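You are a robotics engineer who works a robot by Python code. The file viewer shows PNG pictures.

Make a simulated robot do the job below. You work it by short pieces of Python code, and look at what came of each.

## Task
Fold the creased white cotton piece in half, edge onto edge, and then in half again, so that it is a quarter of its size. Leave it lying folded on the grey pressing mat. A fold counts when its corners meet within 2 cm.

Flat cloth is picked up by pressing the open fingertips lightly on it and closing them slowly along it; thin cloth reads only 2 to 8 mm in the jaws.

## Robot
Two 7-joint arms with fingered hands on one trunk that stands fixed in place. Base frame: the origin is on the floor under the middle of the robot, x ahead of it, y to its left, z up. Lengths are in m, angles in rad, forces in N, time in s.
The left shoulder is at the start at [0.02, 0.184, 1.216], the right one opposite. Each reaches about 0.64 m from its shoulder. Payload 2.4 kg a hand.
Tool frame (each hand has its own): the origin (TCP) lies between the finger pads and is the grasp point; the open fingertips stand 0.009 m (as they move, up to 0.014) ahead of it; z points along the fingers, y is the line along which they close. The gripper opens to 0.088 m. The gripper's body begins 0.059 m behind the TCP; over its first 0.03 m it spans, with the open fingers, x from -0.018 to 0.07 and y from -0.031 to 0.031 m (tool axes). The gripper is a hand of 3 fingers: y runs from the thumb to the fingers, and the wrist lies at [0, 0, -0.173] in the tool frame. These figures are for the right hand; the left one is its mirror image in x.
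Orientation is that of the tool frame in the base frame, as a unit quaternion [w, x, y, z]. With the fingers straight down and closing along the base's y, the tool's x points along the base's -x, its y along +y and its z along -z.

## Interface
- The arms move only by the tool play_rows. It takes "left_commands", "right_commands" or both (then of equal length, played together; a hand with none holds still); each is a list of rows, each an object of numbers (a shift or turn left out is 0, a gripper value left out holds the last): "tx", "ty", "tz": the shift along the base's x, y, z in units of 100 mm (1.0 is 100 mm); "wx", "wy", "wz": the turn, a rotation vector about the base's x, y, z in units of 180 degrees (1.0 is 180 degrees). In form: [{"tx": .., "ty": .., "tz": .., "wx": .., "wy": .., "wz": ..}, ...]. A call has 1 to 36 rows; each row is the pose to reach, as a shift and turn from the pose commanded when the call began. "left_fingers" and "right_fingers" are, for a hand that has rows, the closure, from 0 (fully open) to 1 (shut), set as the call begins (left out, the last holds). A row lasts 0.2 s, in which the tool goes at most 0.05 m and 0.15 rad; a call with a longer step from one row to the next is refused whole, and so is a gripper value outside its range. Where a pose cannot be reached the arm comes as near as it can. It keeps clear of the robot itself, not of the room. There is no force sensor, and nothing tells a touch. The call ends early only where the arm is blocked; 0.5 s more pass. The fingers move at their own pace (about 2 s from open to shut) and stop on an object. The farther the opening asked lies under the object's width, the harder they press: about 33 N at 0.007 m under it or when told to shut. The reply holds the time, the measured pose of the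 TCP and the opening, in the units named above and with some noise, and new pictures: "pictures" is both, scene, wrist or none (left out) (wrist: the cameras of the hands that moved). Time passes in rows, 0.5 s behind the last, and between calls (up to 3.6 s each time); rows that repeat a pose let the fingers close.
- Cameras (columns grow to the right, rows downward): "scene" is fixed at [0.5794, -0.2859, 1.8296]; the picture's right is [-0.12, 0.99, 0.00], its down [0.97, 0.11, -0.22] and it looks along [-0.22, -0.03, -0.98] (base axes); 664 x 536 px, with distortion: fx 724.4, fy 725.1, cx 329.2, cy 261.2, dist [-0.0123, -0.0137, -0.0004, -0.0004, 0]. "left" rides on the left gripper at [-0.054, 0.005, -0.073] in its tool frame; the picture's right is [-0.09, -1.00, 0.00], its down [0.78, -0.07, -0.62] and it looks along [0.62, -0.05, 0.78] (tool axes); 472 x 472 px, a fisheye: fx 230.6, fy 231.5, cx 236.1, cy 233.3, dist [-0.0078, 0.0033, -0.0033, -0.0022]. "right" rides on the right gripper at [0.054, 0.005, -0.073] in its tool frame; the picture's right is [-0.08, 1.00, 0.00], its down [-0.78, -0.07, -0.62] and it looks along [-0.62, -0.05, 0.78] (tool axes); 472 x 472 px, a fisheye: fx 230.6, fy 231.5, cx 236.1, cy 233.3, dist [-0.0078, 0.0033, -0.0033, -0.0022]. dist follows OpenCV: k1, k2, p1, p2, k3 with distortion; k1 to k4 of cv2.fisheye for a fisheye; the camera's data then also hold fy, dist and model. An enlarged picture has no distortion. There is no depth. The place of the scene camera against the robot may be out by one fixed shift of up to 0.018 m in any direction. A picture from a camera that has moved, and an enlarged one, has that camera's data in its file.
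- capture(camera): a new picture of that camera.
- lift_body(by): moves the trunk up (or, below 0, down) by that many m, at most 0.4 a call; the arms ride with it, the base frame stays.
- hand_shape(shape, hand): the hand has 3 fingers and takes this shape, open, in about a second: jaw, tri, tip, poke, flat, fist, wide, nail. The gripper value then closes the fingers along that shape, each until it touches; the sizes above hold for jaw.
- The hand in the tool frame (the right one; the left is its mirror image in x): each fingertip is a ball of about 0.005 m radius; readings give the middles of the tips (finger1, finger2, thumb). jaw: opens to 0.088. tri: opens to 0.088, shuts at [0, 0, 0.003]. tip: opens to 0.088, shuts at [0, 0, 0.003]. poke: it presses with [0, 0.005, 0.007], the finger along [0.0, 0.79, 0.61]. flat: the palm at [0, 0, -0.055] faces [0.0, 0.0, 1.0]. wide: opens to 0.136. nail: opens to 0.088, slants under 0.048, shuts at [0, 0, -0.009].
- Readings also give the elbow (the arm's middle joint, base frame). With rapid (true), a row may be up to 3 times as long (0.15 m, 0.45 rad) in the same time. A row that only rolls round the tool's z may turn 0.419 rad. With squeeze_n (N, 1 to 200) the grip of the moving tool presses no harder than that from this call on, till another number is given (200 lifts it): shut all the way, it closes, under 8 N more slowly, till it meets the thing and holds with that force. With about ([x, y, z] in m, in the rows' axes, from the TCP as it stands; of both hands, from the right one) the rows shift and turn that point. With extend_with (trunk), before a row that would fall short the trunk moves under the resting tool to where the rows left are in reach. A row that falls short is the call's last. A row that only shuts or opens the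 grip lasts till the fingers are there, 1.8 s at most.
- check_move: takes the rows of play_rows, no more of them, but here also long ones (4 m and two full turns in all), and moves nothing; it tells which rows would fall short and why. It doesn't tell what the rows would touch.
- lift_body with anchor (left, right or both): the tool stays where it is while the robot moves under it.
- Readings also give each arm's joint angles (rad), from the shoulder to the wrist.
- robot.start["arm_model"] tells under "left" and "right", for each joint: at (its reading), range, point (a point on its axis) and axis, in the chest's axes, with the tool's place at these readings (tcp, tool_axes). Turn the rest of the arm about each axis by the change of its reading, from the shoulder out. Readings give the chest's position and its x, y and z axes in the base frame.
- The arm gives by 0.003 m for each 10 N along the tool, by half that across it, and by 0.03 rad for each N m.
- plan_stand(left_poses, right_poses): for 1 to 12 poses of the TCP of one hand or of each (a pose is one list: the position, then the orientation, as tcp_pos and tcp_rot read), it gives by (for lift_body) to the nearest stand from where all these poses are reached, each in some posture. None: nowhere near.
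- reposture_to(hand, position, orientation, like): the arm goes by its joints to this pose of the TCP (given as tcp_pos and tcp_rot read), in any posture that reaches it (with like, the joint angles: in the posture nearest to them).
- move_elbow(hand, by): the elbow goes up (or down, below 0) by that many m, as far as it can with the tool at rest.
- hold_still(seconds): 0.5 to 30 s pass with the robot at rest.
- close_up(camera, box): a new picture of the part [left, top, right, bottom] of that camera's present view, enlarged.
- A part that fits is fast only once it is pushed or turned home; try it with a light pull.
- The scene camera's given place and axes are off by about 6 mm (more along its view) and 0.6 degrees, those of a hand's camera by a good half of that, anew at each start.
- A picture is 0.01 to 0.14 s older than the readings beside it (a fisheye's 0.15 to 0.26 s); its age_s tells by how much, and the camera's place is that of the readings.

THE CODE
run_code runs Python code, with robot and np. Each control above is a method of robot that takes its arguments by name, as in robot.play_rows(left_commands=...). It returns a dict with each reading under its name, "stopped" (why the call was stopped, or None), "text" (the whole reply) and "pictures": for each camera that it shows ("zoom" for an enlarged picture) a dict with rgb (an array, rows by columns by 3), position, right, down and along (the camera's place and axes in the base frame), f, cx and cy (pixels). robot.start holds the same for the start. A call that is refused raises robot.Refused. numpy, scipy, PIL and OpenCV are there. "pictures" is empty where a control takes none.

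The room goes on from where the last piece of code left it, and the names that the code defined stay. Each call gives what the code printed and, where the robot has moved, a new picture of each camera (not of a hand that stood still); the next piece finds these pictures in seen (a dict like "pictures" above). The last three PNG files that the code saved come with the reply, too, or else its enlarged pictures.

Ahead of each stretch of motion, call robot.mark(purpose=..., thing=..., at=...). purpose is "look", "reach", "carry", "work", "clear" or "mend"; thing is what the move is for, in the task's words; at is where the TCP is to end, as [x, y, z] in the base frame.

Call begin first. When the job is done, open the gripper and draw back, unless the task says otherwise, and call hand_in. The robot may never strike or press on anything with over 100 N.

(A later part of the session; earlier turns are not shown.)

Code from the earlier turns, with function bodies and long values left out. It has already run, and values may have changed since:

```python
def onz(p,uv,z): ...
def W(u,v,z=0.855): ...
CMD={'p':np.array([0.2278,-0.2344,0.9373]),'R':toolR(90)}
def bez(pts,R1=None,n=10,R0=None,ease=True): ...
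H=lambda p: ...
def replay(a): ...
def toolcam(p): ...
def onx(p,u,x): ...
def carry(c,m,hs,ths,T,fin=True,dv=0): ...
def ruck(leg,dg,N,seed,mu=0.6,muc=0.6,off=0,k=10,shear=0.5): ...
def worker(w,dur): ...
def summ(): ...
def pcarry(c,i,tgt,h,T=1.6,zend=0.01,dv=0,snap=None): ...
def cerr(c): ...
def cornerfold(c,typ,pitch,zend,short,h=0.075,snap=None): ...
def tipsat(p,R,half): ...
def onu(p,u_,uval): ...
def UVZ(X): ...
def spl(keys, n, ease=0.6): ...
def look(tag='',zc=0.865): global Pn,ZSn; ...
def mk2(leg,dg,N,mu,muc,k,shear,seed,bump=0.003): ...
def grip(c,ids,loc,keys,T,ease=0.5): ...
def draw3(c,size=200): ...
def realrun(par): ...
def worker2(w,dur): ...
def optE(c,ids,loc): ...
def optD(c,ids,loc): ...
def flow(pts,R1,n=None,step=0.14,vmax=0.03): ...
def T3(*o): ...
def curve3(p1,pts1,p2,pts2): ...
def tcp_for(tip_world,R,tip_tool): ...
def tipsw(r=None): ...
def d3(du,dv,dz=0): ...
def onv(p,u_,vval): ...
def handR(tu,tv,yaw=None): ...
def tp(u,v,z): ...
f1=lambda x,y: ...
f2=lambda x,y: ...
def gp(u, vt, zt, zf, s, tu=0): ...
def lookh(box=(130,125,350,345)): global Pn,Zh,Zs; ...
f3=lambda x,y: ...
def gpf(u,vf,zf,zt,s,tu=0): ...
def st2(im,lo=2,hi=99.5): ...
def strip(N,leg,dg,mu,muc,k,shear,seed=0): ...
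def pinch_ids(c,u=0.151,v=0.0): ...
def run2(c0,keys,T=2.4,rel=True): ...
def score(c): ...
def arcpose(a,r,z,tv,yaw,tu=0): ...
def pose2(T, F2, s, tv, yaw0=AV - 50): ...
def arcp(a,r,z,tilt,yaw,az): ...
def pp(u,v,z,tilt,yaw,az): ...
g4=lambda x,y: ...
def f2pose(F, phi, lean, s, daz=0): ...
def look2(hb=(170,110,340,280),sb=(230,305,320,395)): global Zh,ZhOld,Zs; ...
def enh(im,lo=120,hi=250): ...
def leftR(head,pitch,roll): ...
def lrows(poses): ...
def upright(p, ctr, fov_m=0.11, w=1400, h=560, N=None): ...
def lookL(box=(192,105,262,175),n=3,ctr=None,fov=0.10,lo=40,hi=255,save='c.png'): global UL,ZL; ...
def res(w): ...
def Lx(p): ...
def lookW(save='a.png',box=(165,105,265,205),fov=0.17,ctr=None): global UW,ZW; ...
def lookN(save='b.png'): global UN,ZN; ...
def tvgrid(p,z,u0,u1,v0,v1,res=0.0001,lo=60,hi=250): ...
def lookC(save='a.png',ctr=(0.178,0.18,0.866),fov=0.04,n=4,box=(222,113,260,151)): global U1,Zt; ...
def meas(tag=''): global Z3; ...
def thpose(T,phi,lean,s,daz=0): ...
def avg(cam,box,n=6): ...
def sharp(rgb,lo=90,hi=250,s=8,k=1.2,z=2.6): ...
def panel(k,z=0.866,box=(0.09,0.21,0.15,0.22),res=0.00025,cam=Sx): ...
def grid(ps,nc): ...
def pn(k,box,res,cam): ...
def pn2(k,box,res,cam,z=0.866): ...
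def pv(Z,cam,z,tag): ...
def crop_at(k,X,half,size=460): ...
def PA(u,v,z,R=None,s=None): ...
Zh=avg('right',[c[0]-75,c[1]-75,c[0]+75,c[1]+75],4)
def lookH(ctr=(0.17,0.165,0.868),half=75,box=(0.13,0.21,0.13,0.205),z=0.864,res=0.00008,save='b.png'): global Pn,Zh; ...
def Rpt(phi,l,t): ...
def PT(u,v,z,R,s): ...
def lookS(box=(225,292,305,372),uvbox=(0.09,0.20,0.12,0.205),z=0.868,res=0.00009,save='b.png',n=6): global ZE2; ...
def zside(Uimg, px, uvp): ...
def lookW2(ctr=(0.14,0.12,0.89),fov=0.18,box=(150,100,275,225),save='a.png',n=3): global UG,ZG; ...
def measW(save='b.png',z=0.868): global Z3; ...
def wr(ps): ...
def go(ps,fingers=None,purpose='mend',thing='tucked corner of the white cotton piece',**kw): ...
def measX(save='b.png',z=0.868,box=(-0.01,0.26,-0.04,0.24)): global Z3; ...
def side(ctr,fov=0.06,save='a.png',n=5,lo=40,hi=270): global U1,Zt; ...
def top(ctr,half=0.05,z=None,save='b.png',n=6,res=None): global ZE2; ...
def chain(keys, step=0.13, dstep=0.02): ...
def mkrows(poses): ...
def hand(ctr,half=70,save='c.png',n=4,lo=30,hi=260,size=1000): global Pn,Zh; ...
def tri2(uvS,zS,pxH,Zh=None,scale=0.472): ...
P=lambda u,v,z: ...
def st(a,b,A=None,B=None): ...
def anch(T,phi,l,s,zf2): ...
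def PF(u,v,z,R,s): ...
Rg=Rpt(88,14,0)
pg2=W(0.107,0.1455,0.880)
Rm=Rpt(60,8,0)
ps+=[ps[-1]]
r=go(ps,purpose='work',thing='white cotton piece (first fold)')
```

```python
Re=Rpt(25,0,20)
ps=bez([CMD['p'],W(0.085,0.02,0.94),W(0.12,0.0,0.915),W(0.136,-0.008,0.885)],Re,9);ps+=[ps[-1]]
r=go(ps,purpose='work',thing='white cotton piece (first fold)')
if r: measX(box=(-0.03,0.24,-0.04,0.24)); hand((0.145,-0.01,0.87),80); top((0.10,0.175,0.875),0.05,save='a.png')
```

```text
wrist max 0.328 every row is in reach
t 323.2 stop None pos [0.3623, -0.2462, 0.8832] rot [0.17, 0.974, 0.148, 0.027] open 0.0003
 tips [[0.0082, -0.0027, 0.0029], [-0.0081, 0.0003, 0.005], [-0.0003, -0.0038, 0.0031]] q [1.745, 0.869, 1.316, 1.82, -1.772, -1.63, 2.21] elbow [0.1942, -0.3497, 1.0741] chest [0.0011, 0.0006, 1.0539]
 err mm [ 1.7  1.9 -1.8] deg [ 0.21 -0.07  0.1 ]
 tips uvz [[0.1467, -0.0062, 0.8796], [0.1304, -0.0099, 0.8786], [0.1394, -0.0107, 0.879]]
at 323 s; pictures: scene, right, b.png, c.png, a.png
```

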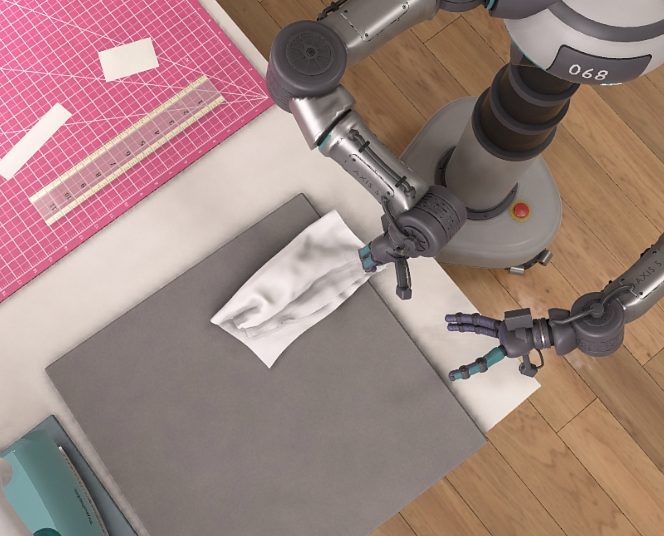

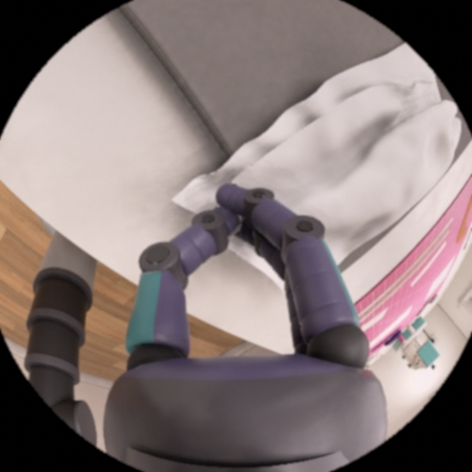

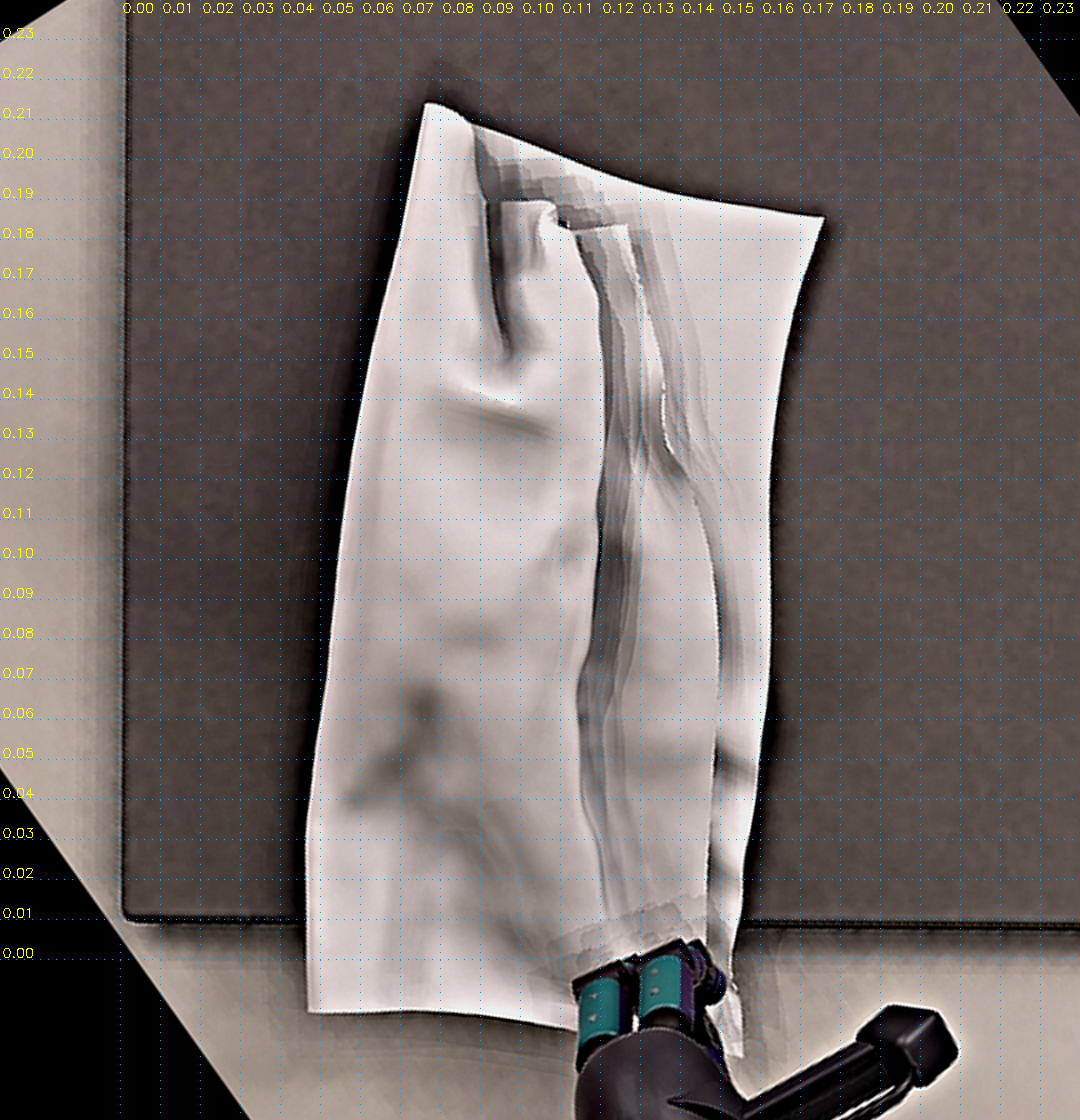

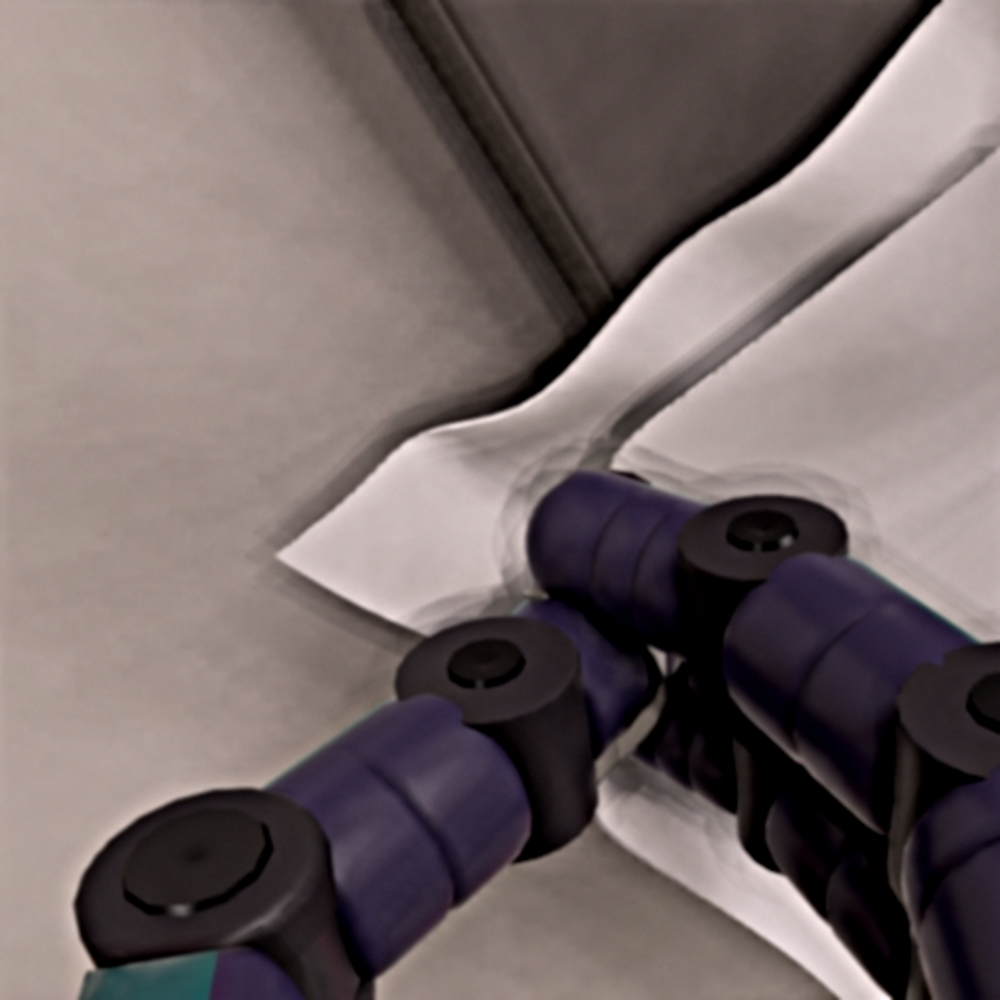

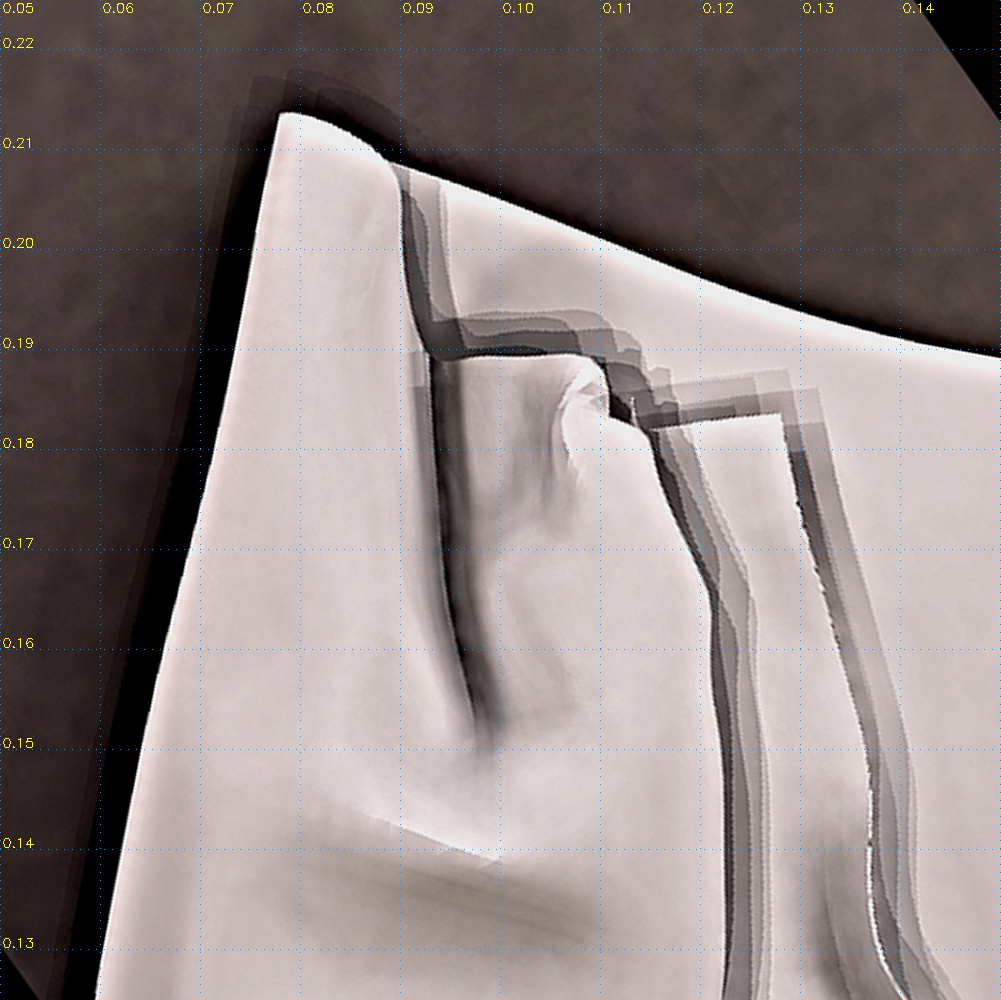

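```python
Re2=Rpt(22,0,26);pe=W(0.139,-0.013,0.879)
r=go(bez([CMD['p'],pe],Re2,2),purpose='work',thing='white cotton piece (first fold)')
ps=[(pe,Re2)]*2+bez([pe,pe-0.03*Re2[:,2]+np.array([0,0,0.01]),W(0.135,0.02,0.94),W(0.125,0.10,0.935)],Rpt(10,4,20),9);ps+=[ps[-1]]
r=go(ps,0.74,purpose='reach',thing='far corner of the white cotton piece')
if r: measX(box=(-0.03,0.24,-0.04,0.24)); hand((0.12,0.175,0.872),55); side((0.115,0.175,0.866),0.11,n=8)
```

```text
wrist max 0.319 every row is in reach
t 324.1 stop None pos [0.3614, -0.2423, 0.879] rot [0.222, 0.959, 0.17, 0.041] open 0.0003
 tips [[0.0082, -0.0027, 0.0029], [-0.0081, 0.0003, 0.005], [-0.0003, -0.0038, 0.0031]] q [1.745, 0.824, 1.265, 1.88, -1.862, -1.658, 2.269] elbow [0.2008, -0.3448, 1.0778] chest [0.0011, 0.0007, 1.0539]
 err mm [2.  0.1 0. ] deg [-0.03 -0.2  -0.06]
 tips uvz [[0.1486, -0.0097, 0.8752], [0.1321, -0.0125, 0.8746], [0.141, -0.0138, 0.8745]]
wrist max 0.381 every row is in reach
t 327.4 stop None pos [0.4266, -0.334, 0.9344] rot [0.16, 0.943, 0.279, 0.082] open 0.0241
 tips [[0.0076, 0.0171, 0.0028], [-0.0079, 0.0175, 0.0047], [-0.0012, -0.0181, 0.0016]] q [1.829, 0.962, 1.347, 1.442, -1.77, -1.473, 1.475] elbow [0.1728, -0.3683, 1.0929] chest [0.0008, -0.0009, 1.0559]
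 err mm [ 1.6  1.5 -0.6] deg [-0.29 -0.19  0.04]
 tips uvz [[0.132, 0.1179, 0.9382], [0.1166, 0.1166, 0.9356], [0.129, 0.0837, 0.9265]]
at 327 s; pictures: scene, right, b.png, c.png, a.png
```

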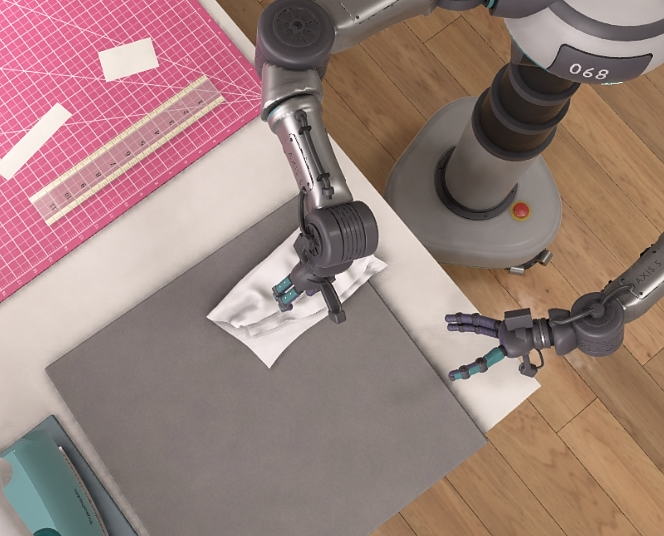

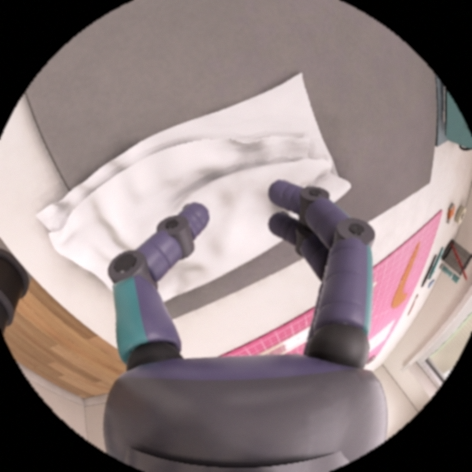

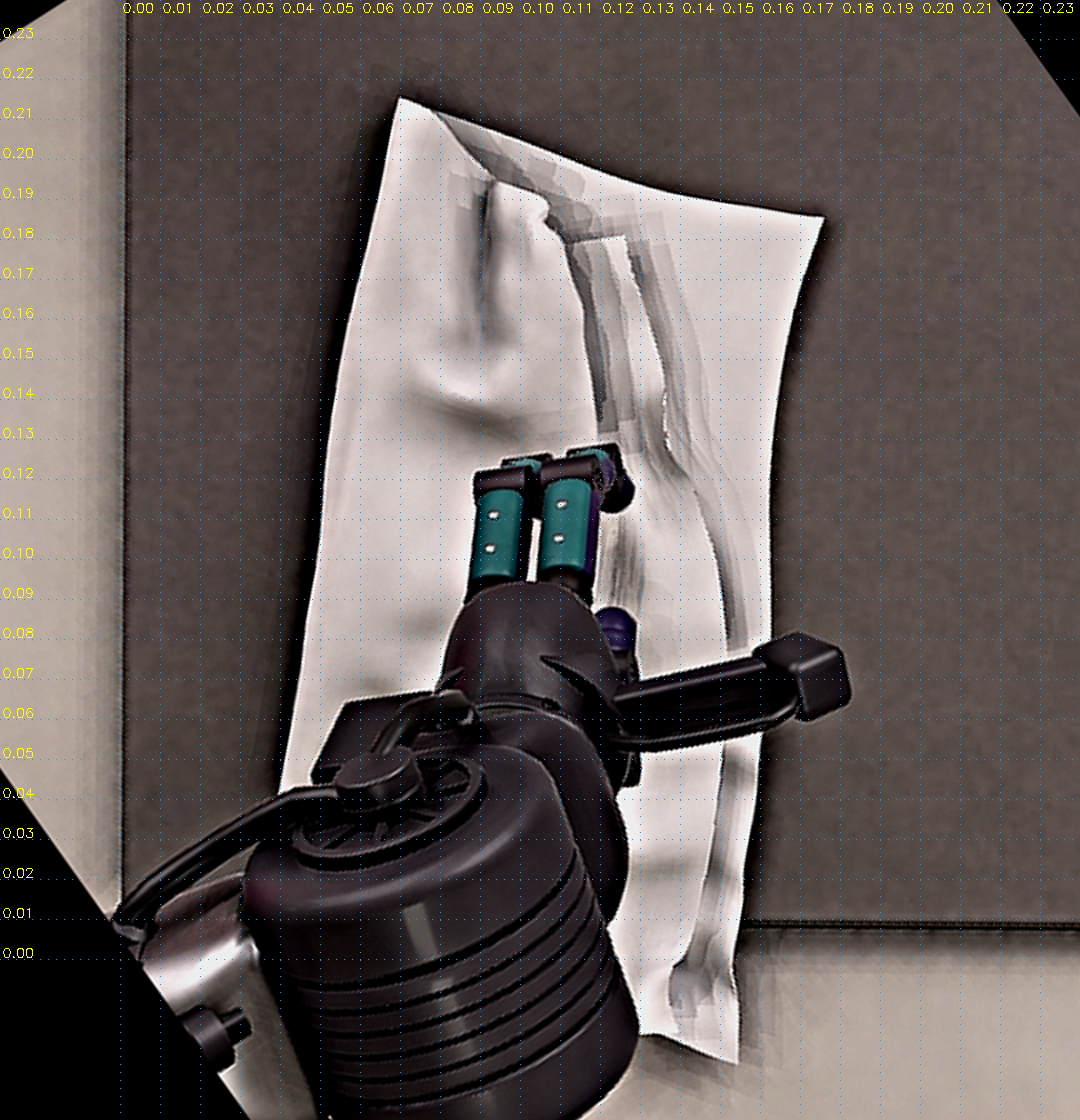

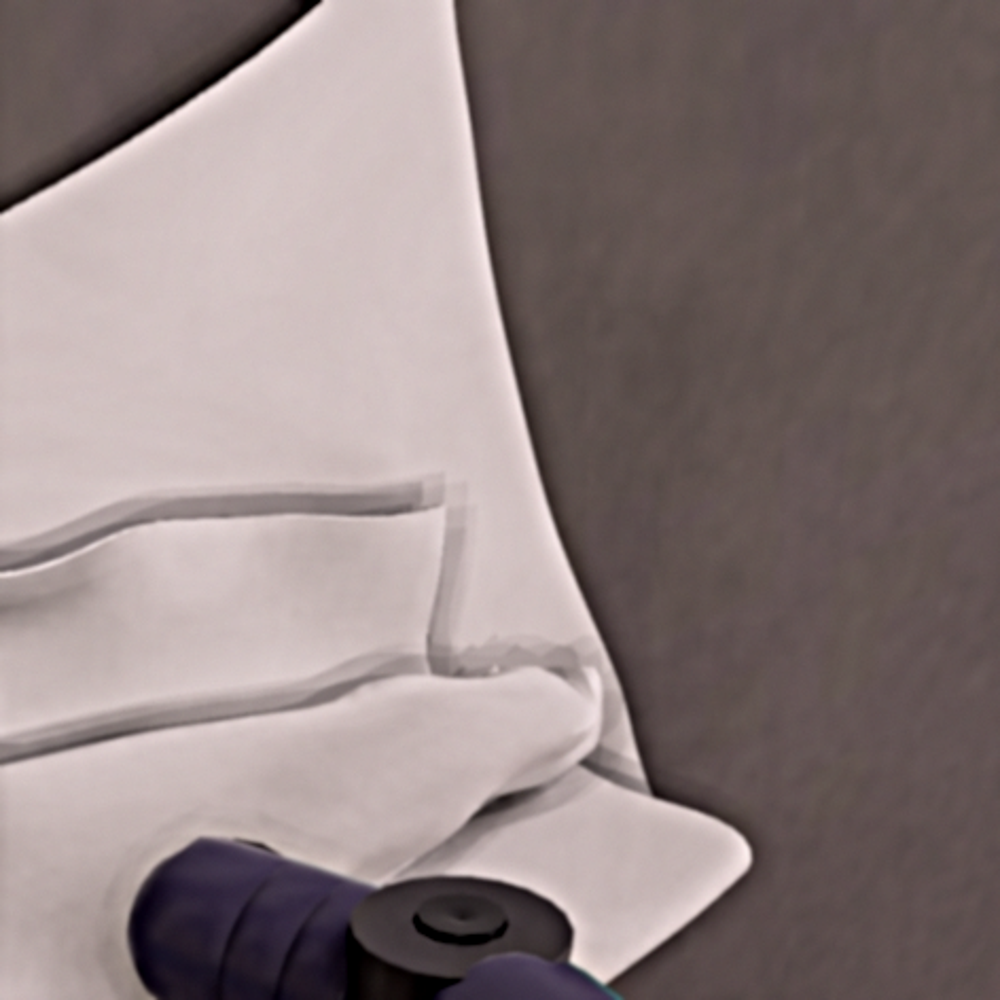

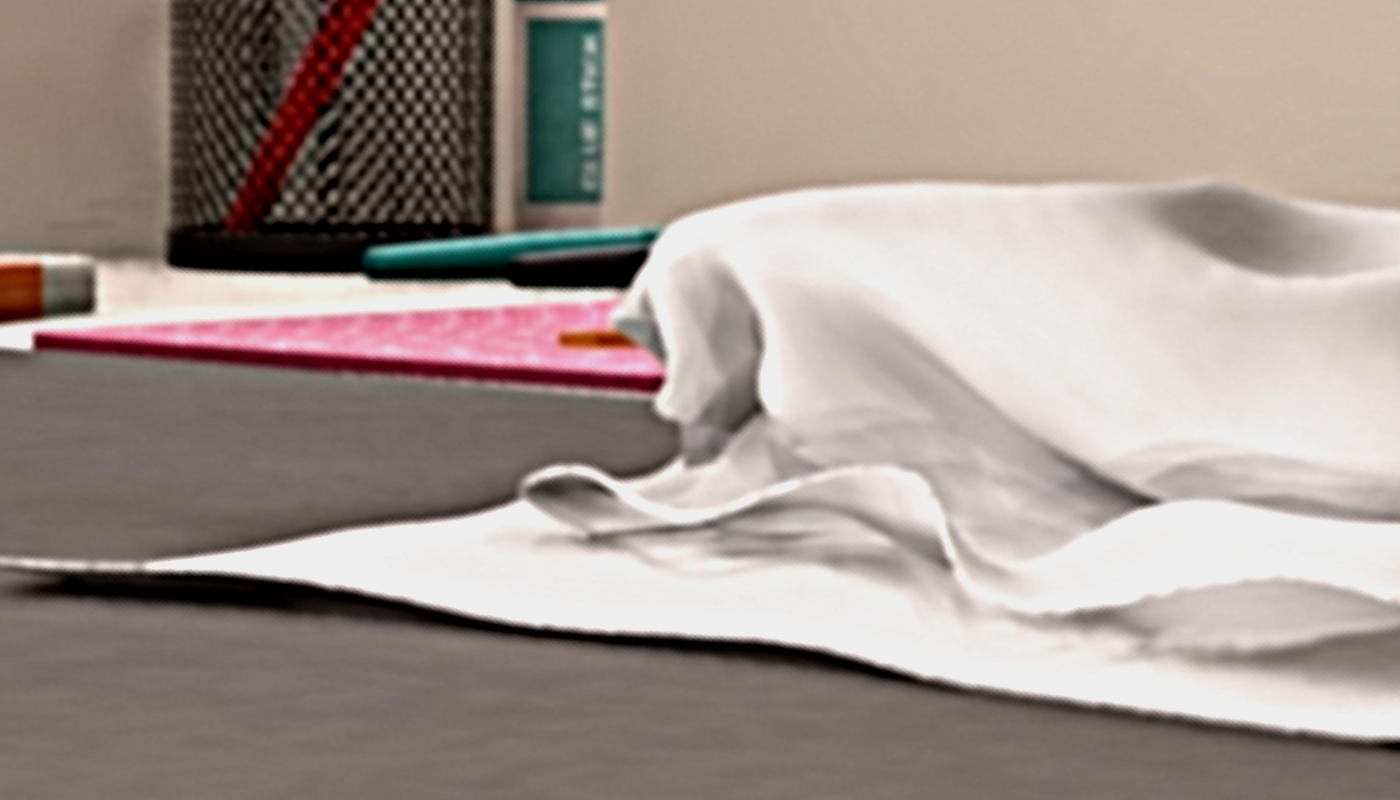

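```python
print('D corner',UVZ(onz(H(Zh),np.array([[445,507]])*0.472,0.869)).round(4))
Pn=robot.capture(camera='right')['pictures']['right']
def anchF(F2,Th,l):
    # finger2 centre at F2, thumb centre at Th (uvz); returns pose and spacing
    from scipy.optimize import least_squares
    def res(x):
        R=Rpt(x[0],l,x[1]);p=tcp_for(W(*F2),R,[-0.008,x[2]/2,0.003]);return (tipsat(p,R,x[2]/2)[2]-W(*Th))*100
    d=np.array(F2[:2])-np.array(Th[:2]);phi0=np.degrees(np.arctan2(-d[0],d[1]))
    x=least_squares(res,[phi0,0,np.linalg.norm(d)]).x
    R=Rpt(x[0],l,x[1]);return tcp_for(W(*F2),R,[-0.008,x[2]/2,0.003]),R,x
F2=(0.074,0.188,0.8678)
pS,RS,xS=anchF(F2,(0.120,0.1735,0.8712),20);pE,RE,xE=anchF(F2,(0.167,0.180,0.8708),20)
print(xS,xE,wr([(pS,RS)]),wr([(pE,RE)]))
up=W(0.010,0,0.010)-W(0,0,0)
ps=bez([CMD['p'],W(0.11,0.17,0.93),pS+up+np.array([0,0,0.02]),pS+up+np.array([0,0,0.006])],RS,11);ps+=[ps[-1]]
r=go(ps,1-(xS[2]-0.011)/0.088,purpose='reach',thing='far corner of the white cotton piece')
if r: hand((0.11,0.18,0.872),95); side((0.11,0.175,0.866),0.12,n=6)
```

```text
D corner [[0.1265 0.1814 0.869 ]]
[ 6.35372960e+01 -7.97987023e-01  4.76844838e-02] [80.46403815 -0.16246929  0.09304837] 0.43989331189234004 0.4522547758682963
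wrist max 0.444 every row is in reach
t 329.9 stop None pos [0.4691, -0.4073, 0.889] rot [0.028, 0.967, -0.182, 0.175] open 0.0359
 tips [[0.0078, 0.0225, 0.0034], [-0.0077, 0.0228, 0.0038], [0.0003, -0.0242, 0.0015]] q [1.634, 0.878, 1.417, 0.84, -1.581, -1.183, 1.925] elbow [0.1953, -0.3504, 1.059] chest [0.0013, 0.0011, 1.0544]
 err mm [ 0.7  1.2 -0.7] deg [-0.38 -0.29  0.11]
 tips uvz [[0.0931, 0.2005, 0.8883], [0.0865, 0.1877, 0.8825], [0.1315, 0.1727, 0.8879]]
at 330 s; pictures: scene, right, c.png, a.png
```

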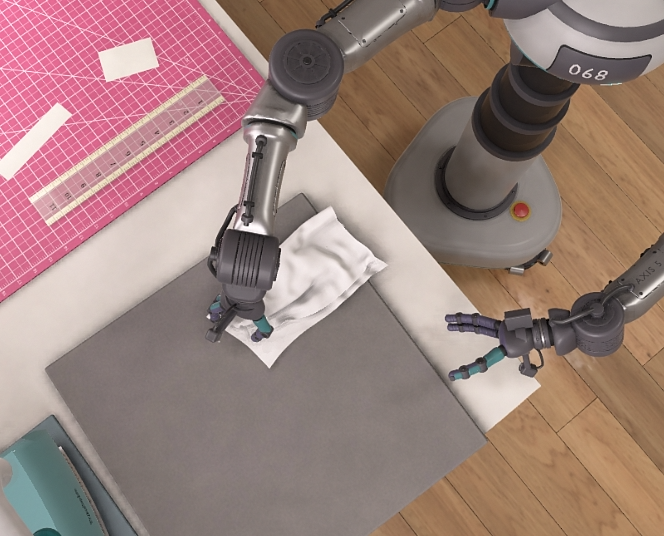

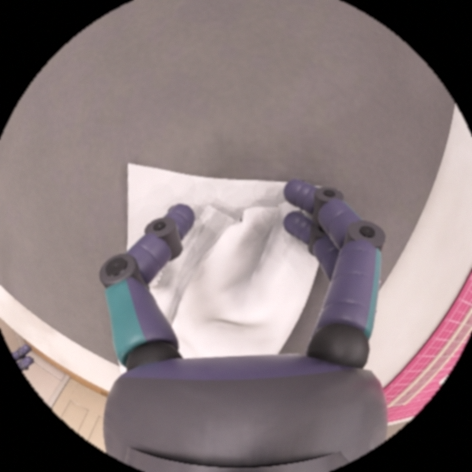

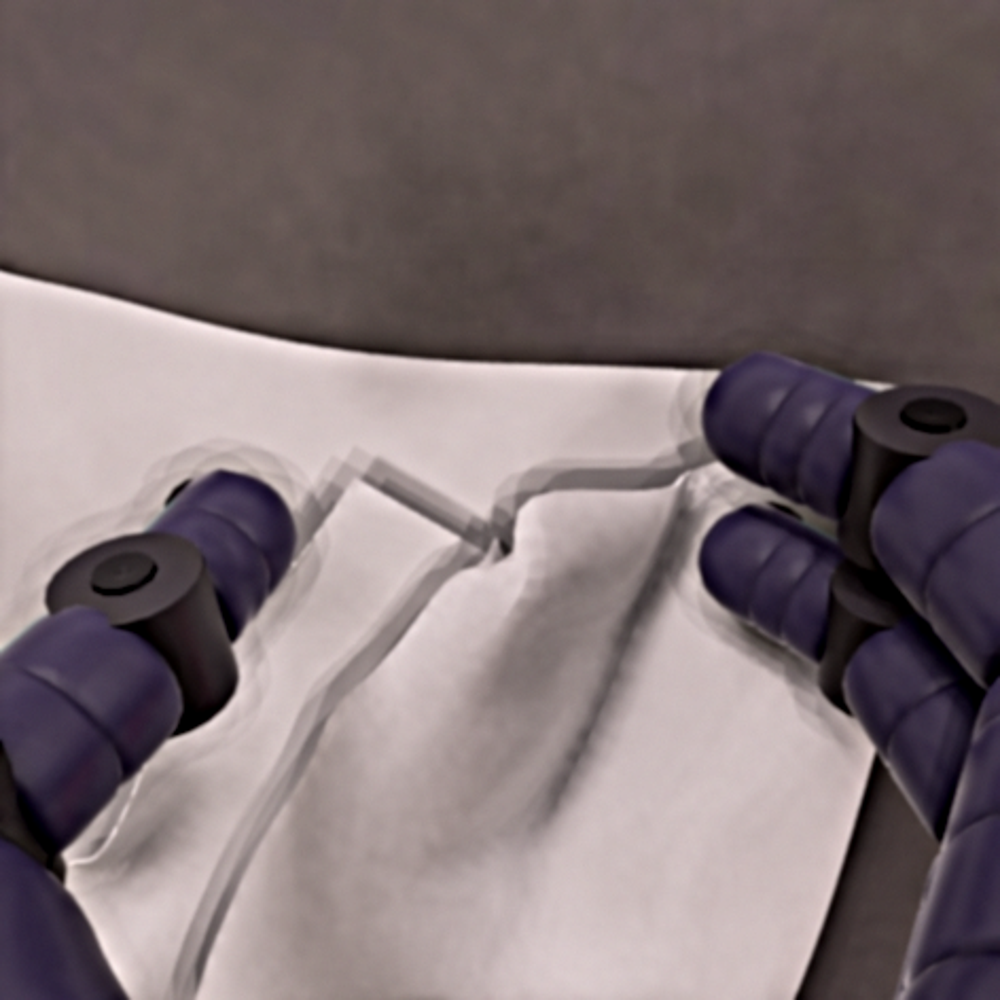

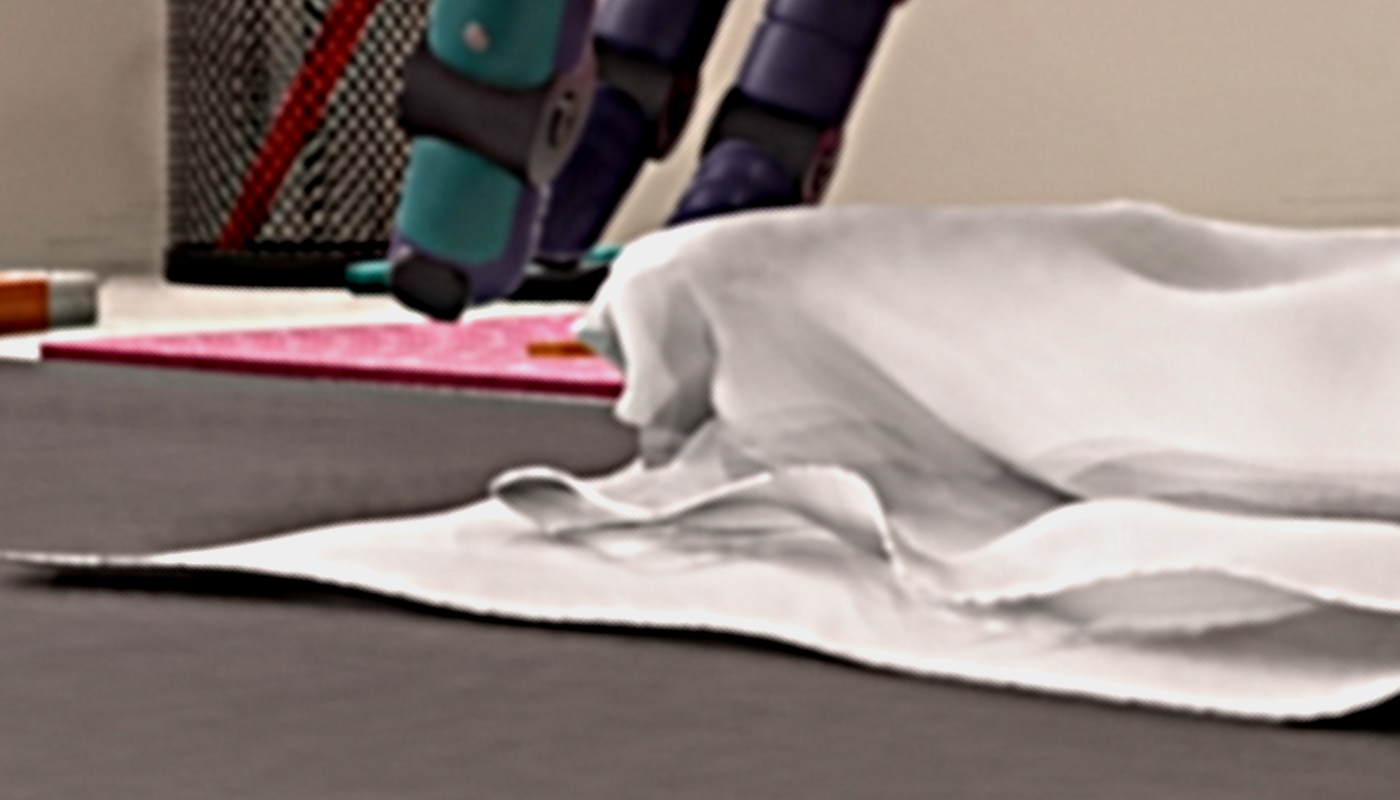

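```python
print('D corner',UVZ(onz(H(Zh),np.array([[358,475]])*0.472,0.869)).round(4))
F2=(0.073,0.189,0.8675)
pS,RS,xS=anchF(F2,(0.119,0.1745,0.8702),20)
ps=bez([CMD['p'],pS+W(0.008,0,0.006)-W(0,0,0),pS+np.array([0,0,0.004]),pS],RS,5);ps+=[ps[-1]]
r=go(ps,purpose='work',thing='far corner of the white cotton piece')
if r: hand((0.11,0.18,0.868),95); side((0.11,0.175,0.866),0.12,n=6)
```

```text
D corner [[0.1252 0.1788 0.869 ]]
wrist max 0.443 every row is in reach
t 331.2 stop None pos [0.4609, -0.4159, 0.8743] rot [0.033, 0.968, -0.18, 0.171] open 0.0359
 tips [[0.0078, 0.0225, 0.0034], [-0.0078, 0.0231, 0.003], [0.0003, -0.0242, 0.0015]] q [1.607, 0.911, 1.398, 0.869, -1.583, -1.147, 1.923] elbow [0.1868, -0.3582, 1.0549] chest [0.0012, 0.0012, 1.0544]
 err mm [-0.1  0.6  1.3] deg [-0.11 -0.02  0.24]
 tips uvz [[0.0813, 0.2014, 0.8738], [0.0741, 0.1885, 0.8689], [0.1196, 0.1735, 0.8729]]
at 331 s; pictures: scene, right, c.png, a.png
```

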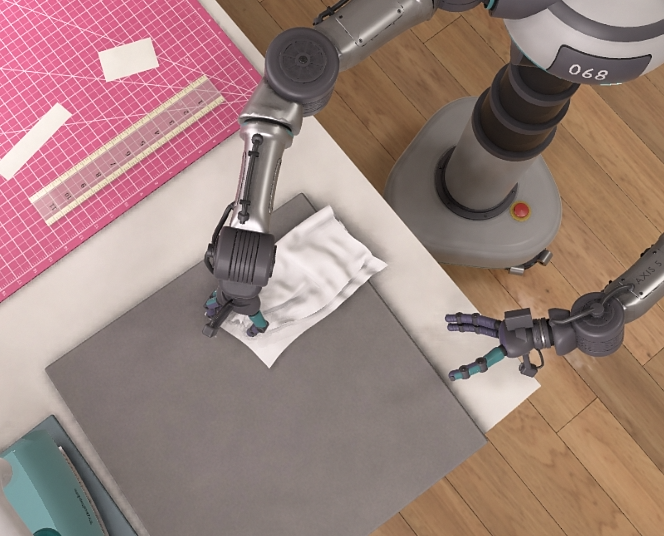

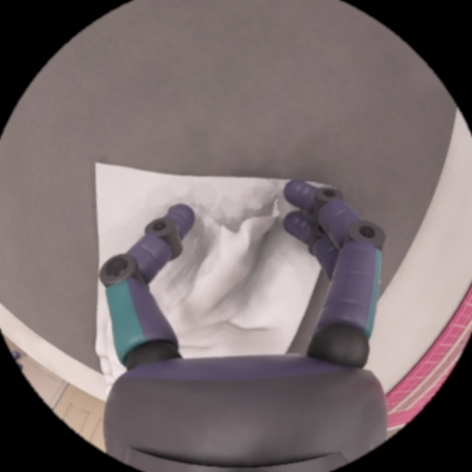

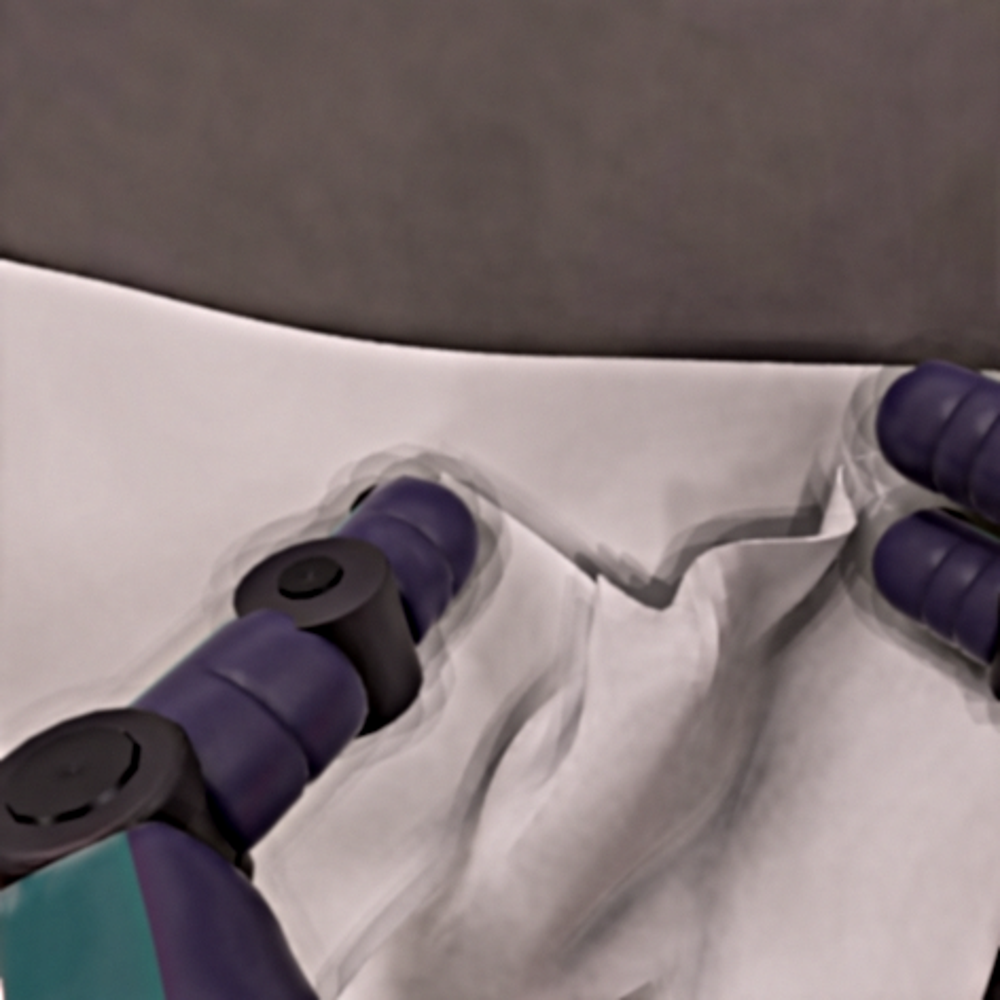

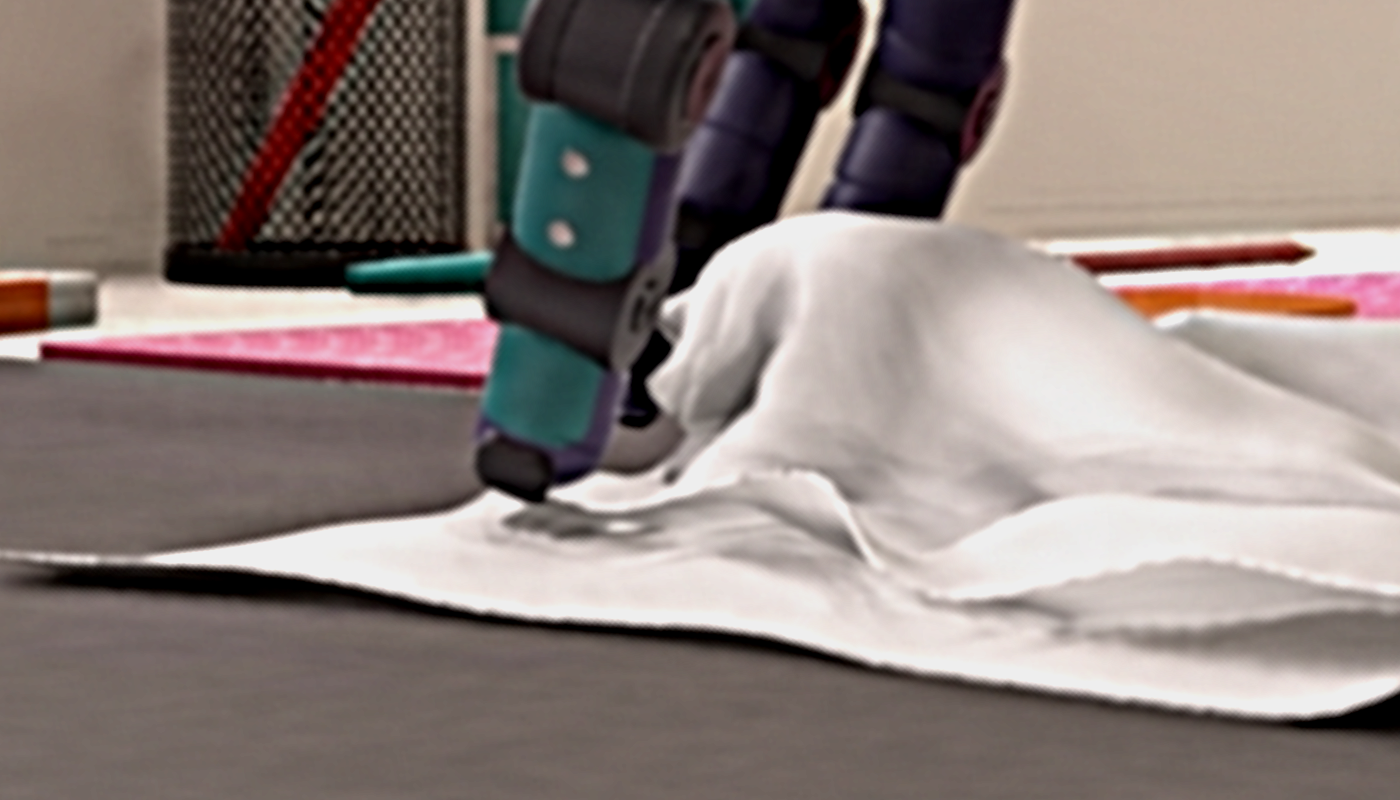

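```python
pU,RU,xU=anchF(F2,(0.119,0.1745,0.8745),20)
r=go([(pU,RU)],purpose='work',thing='far corner of the white cotton piece')
pV,RV,xV=anchF(F2,(0.113,0.1735,0.8745),20);pW,RW,xW=anchF(F2,(0.113,0.1735,0.8682),20)
r=go([(pV,RV),(pV,RV),(pW,RW),(pW,RW)],1-(xV[2]-0.011)/0.088,purpose='work',thing='far corner of the white cotton piece')
if r: hand((0.11,0.18,0.868),70); side((0.115,0.175,0.862),0.07,n=6)
```

```text
wrist max 0.442 every row is in reach
t 331.9 stop None pos [0.4611, -0.4167, 0.8766] rot [-0.007, 0.965, -0.19, 0.18] open 0.0359
 tips [[0.0078, 0.0225, 0.0034], [-0.0078, 0.0231, 0.003], [0.0003, -0.0242, 0.0015]] q [1.593, 0.932, 1.435, 0.841, -1.504, -1.131, 1.873] elbow [0.1841, -0.3598, 1.0551] chest [0.0013, 0.0012, 1.0544]
 err mm [0.3 0.2 1.4] deg [-0.46 -0.08 -0.13]
 tips uvz [[0.0809, 0.202, 0.8743], [0.0742, 0.1888, 0.8692], [0.1193, 0.1744, 0.8773]]
wrist max 0.444 every row is in reach
t 333.2 stop None pos [0.4599, -0.415, 0.8731] rot [0.052, 0.974, -0.138, 0.171] open 0.0321
 tips [[0.0081, 0.0209, 0.0033], [-0.0075, 0.0198, 0.0026], [-0.0002, -0.0215, 0.0025]] q [1.585, 0.925, 1.443, 0.904, -1.642, -1.157, 1.862] elbow [0.1862, -0.36, 1.0528] chest [0.0012, 0.0013, 1.0545]
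 err mm [1.4 2.8 1.1] deg [-0.43 -0.26 -0.15]
 tips uvz [[0.0841, 0.2006, 0.874], [0.0771, 0.1875, 0.8691], [0.1161, 0.1719, 0.8695]]
at 333 s; pictures: scene, right, c.png, a.png
```

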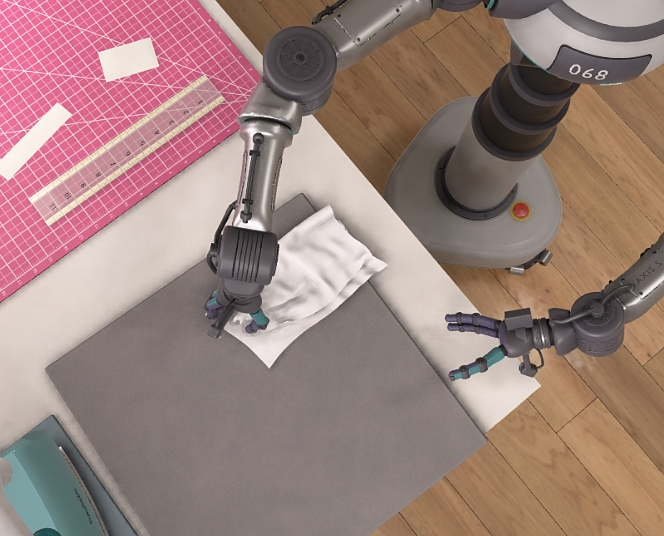

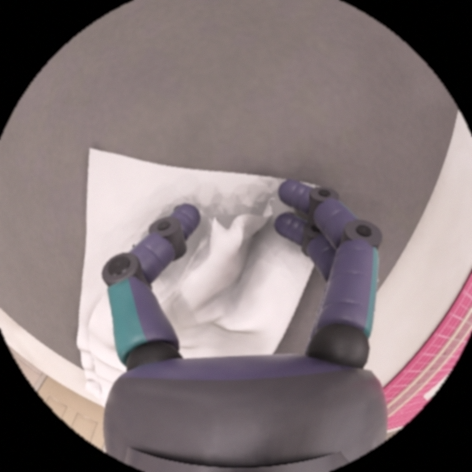

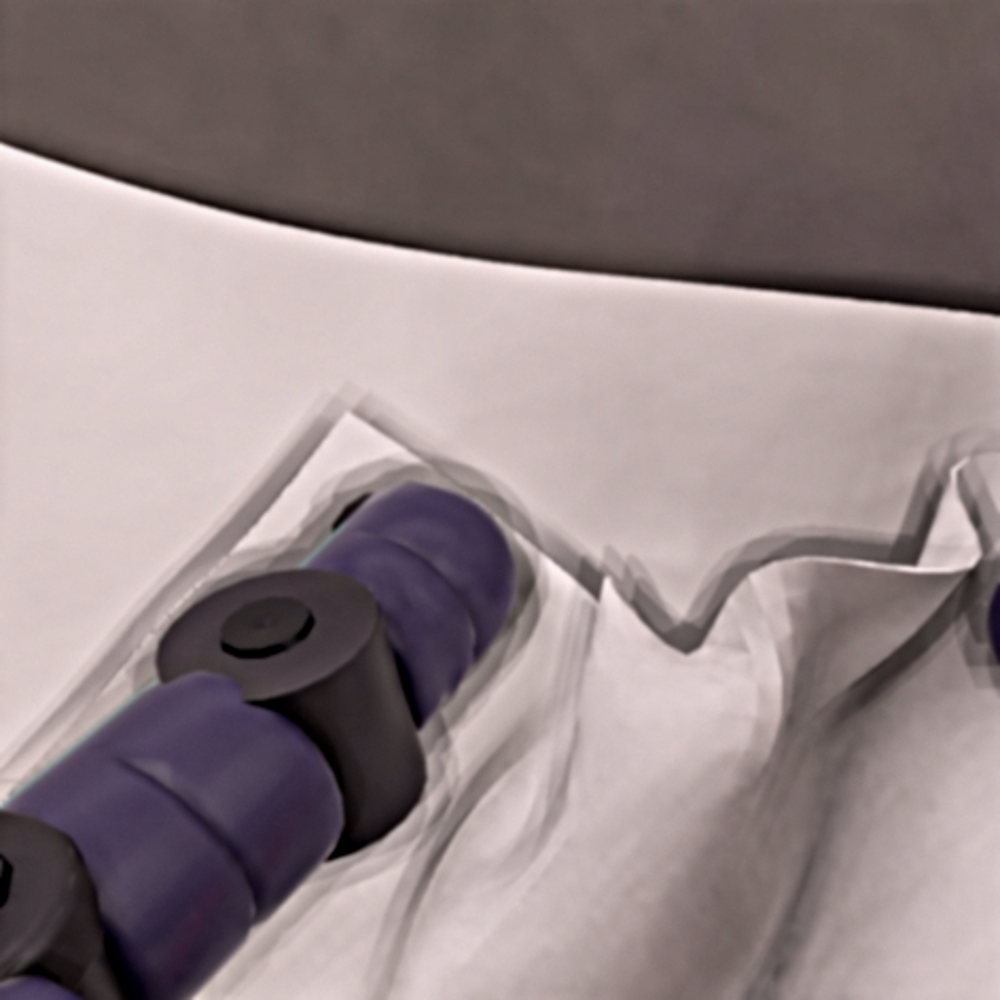

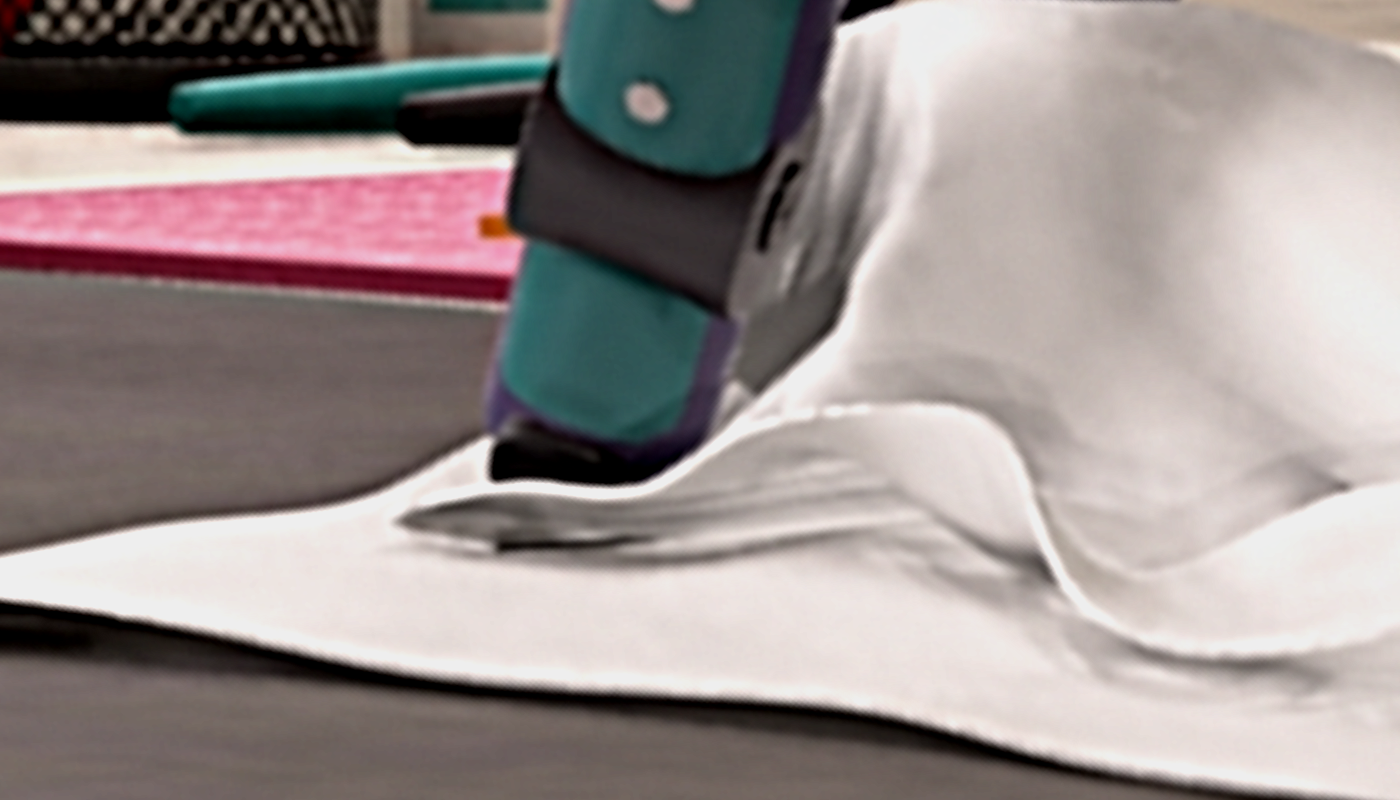

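```python
print(CMD)
measX()
hand((0.13,0.18,0.866),130,save='c.png')
```

```text
{'p': array([ 0.45852693, -0.41776989,  0.87203229]), 'R': array([[ 0.9055862 , -0.28404569,  0.3150106 ],
       [-0.25141193, -0.95759693, -0.14071304],
       [ 0.34162211,  0.04823036, -0.93859904]])}
at 333 s; pictures: b.png, c.png
```

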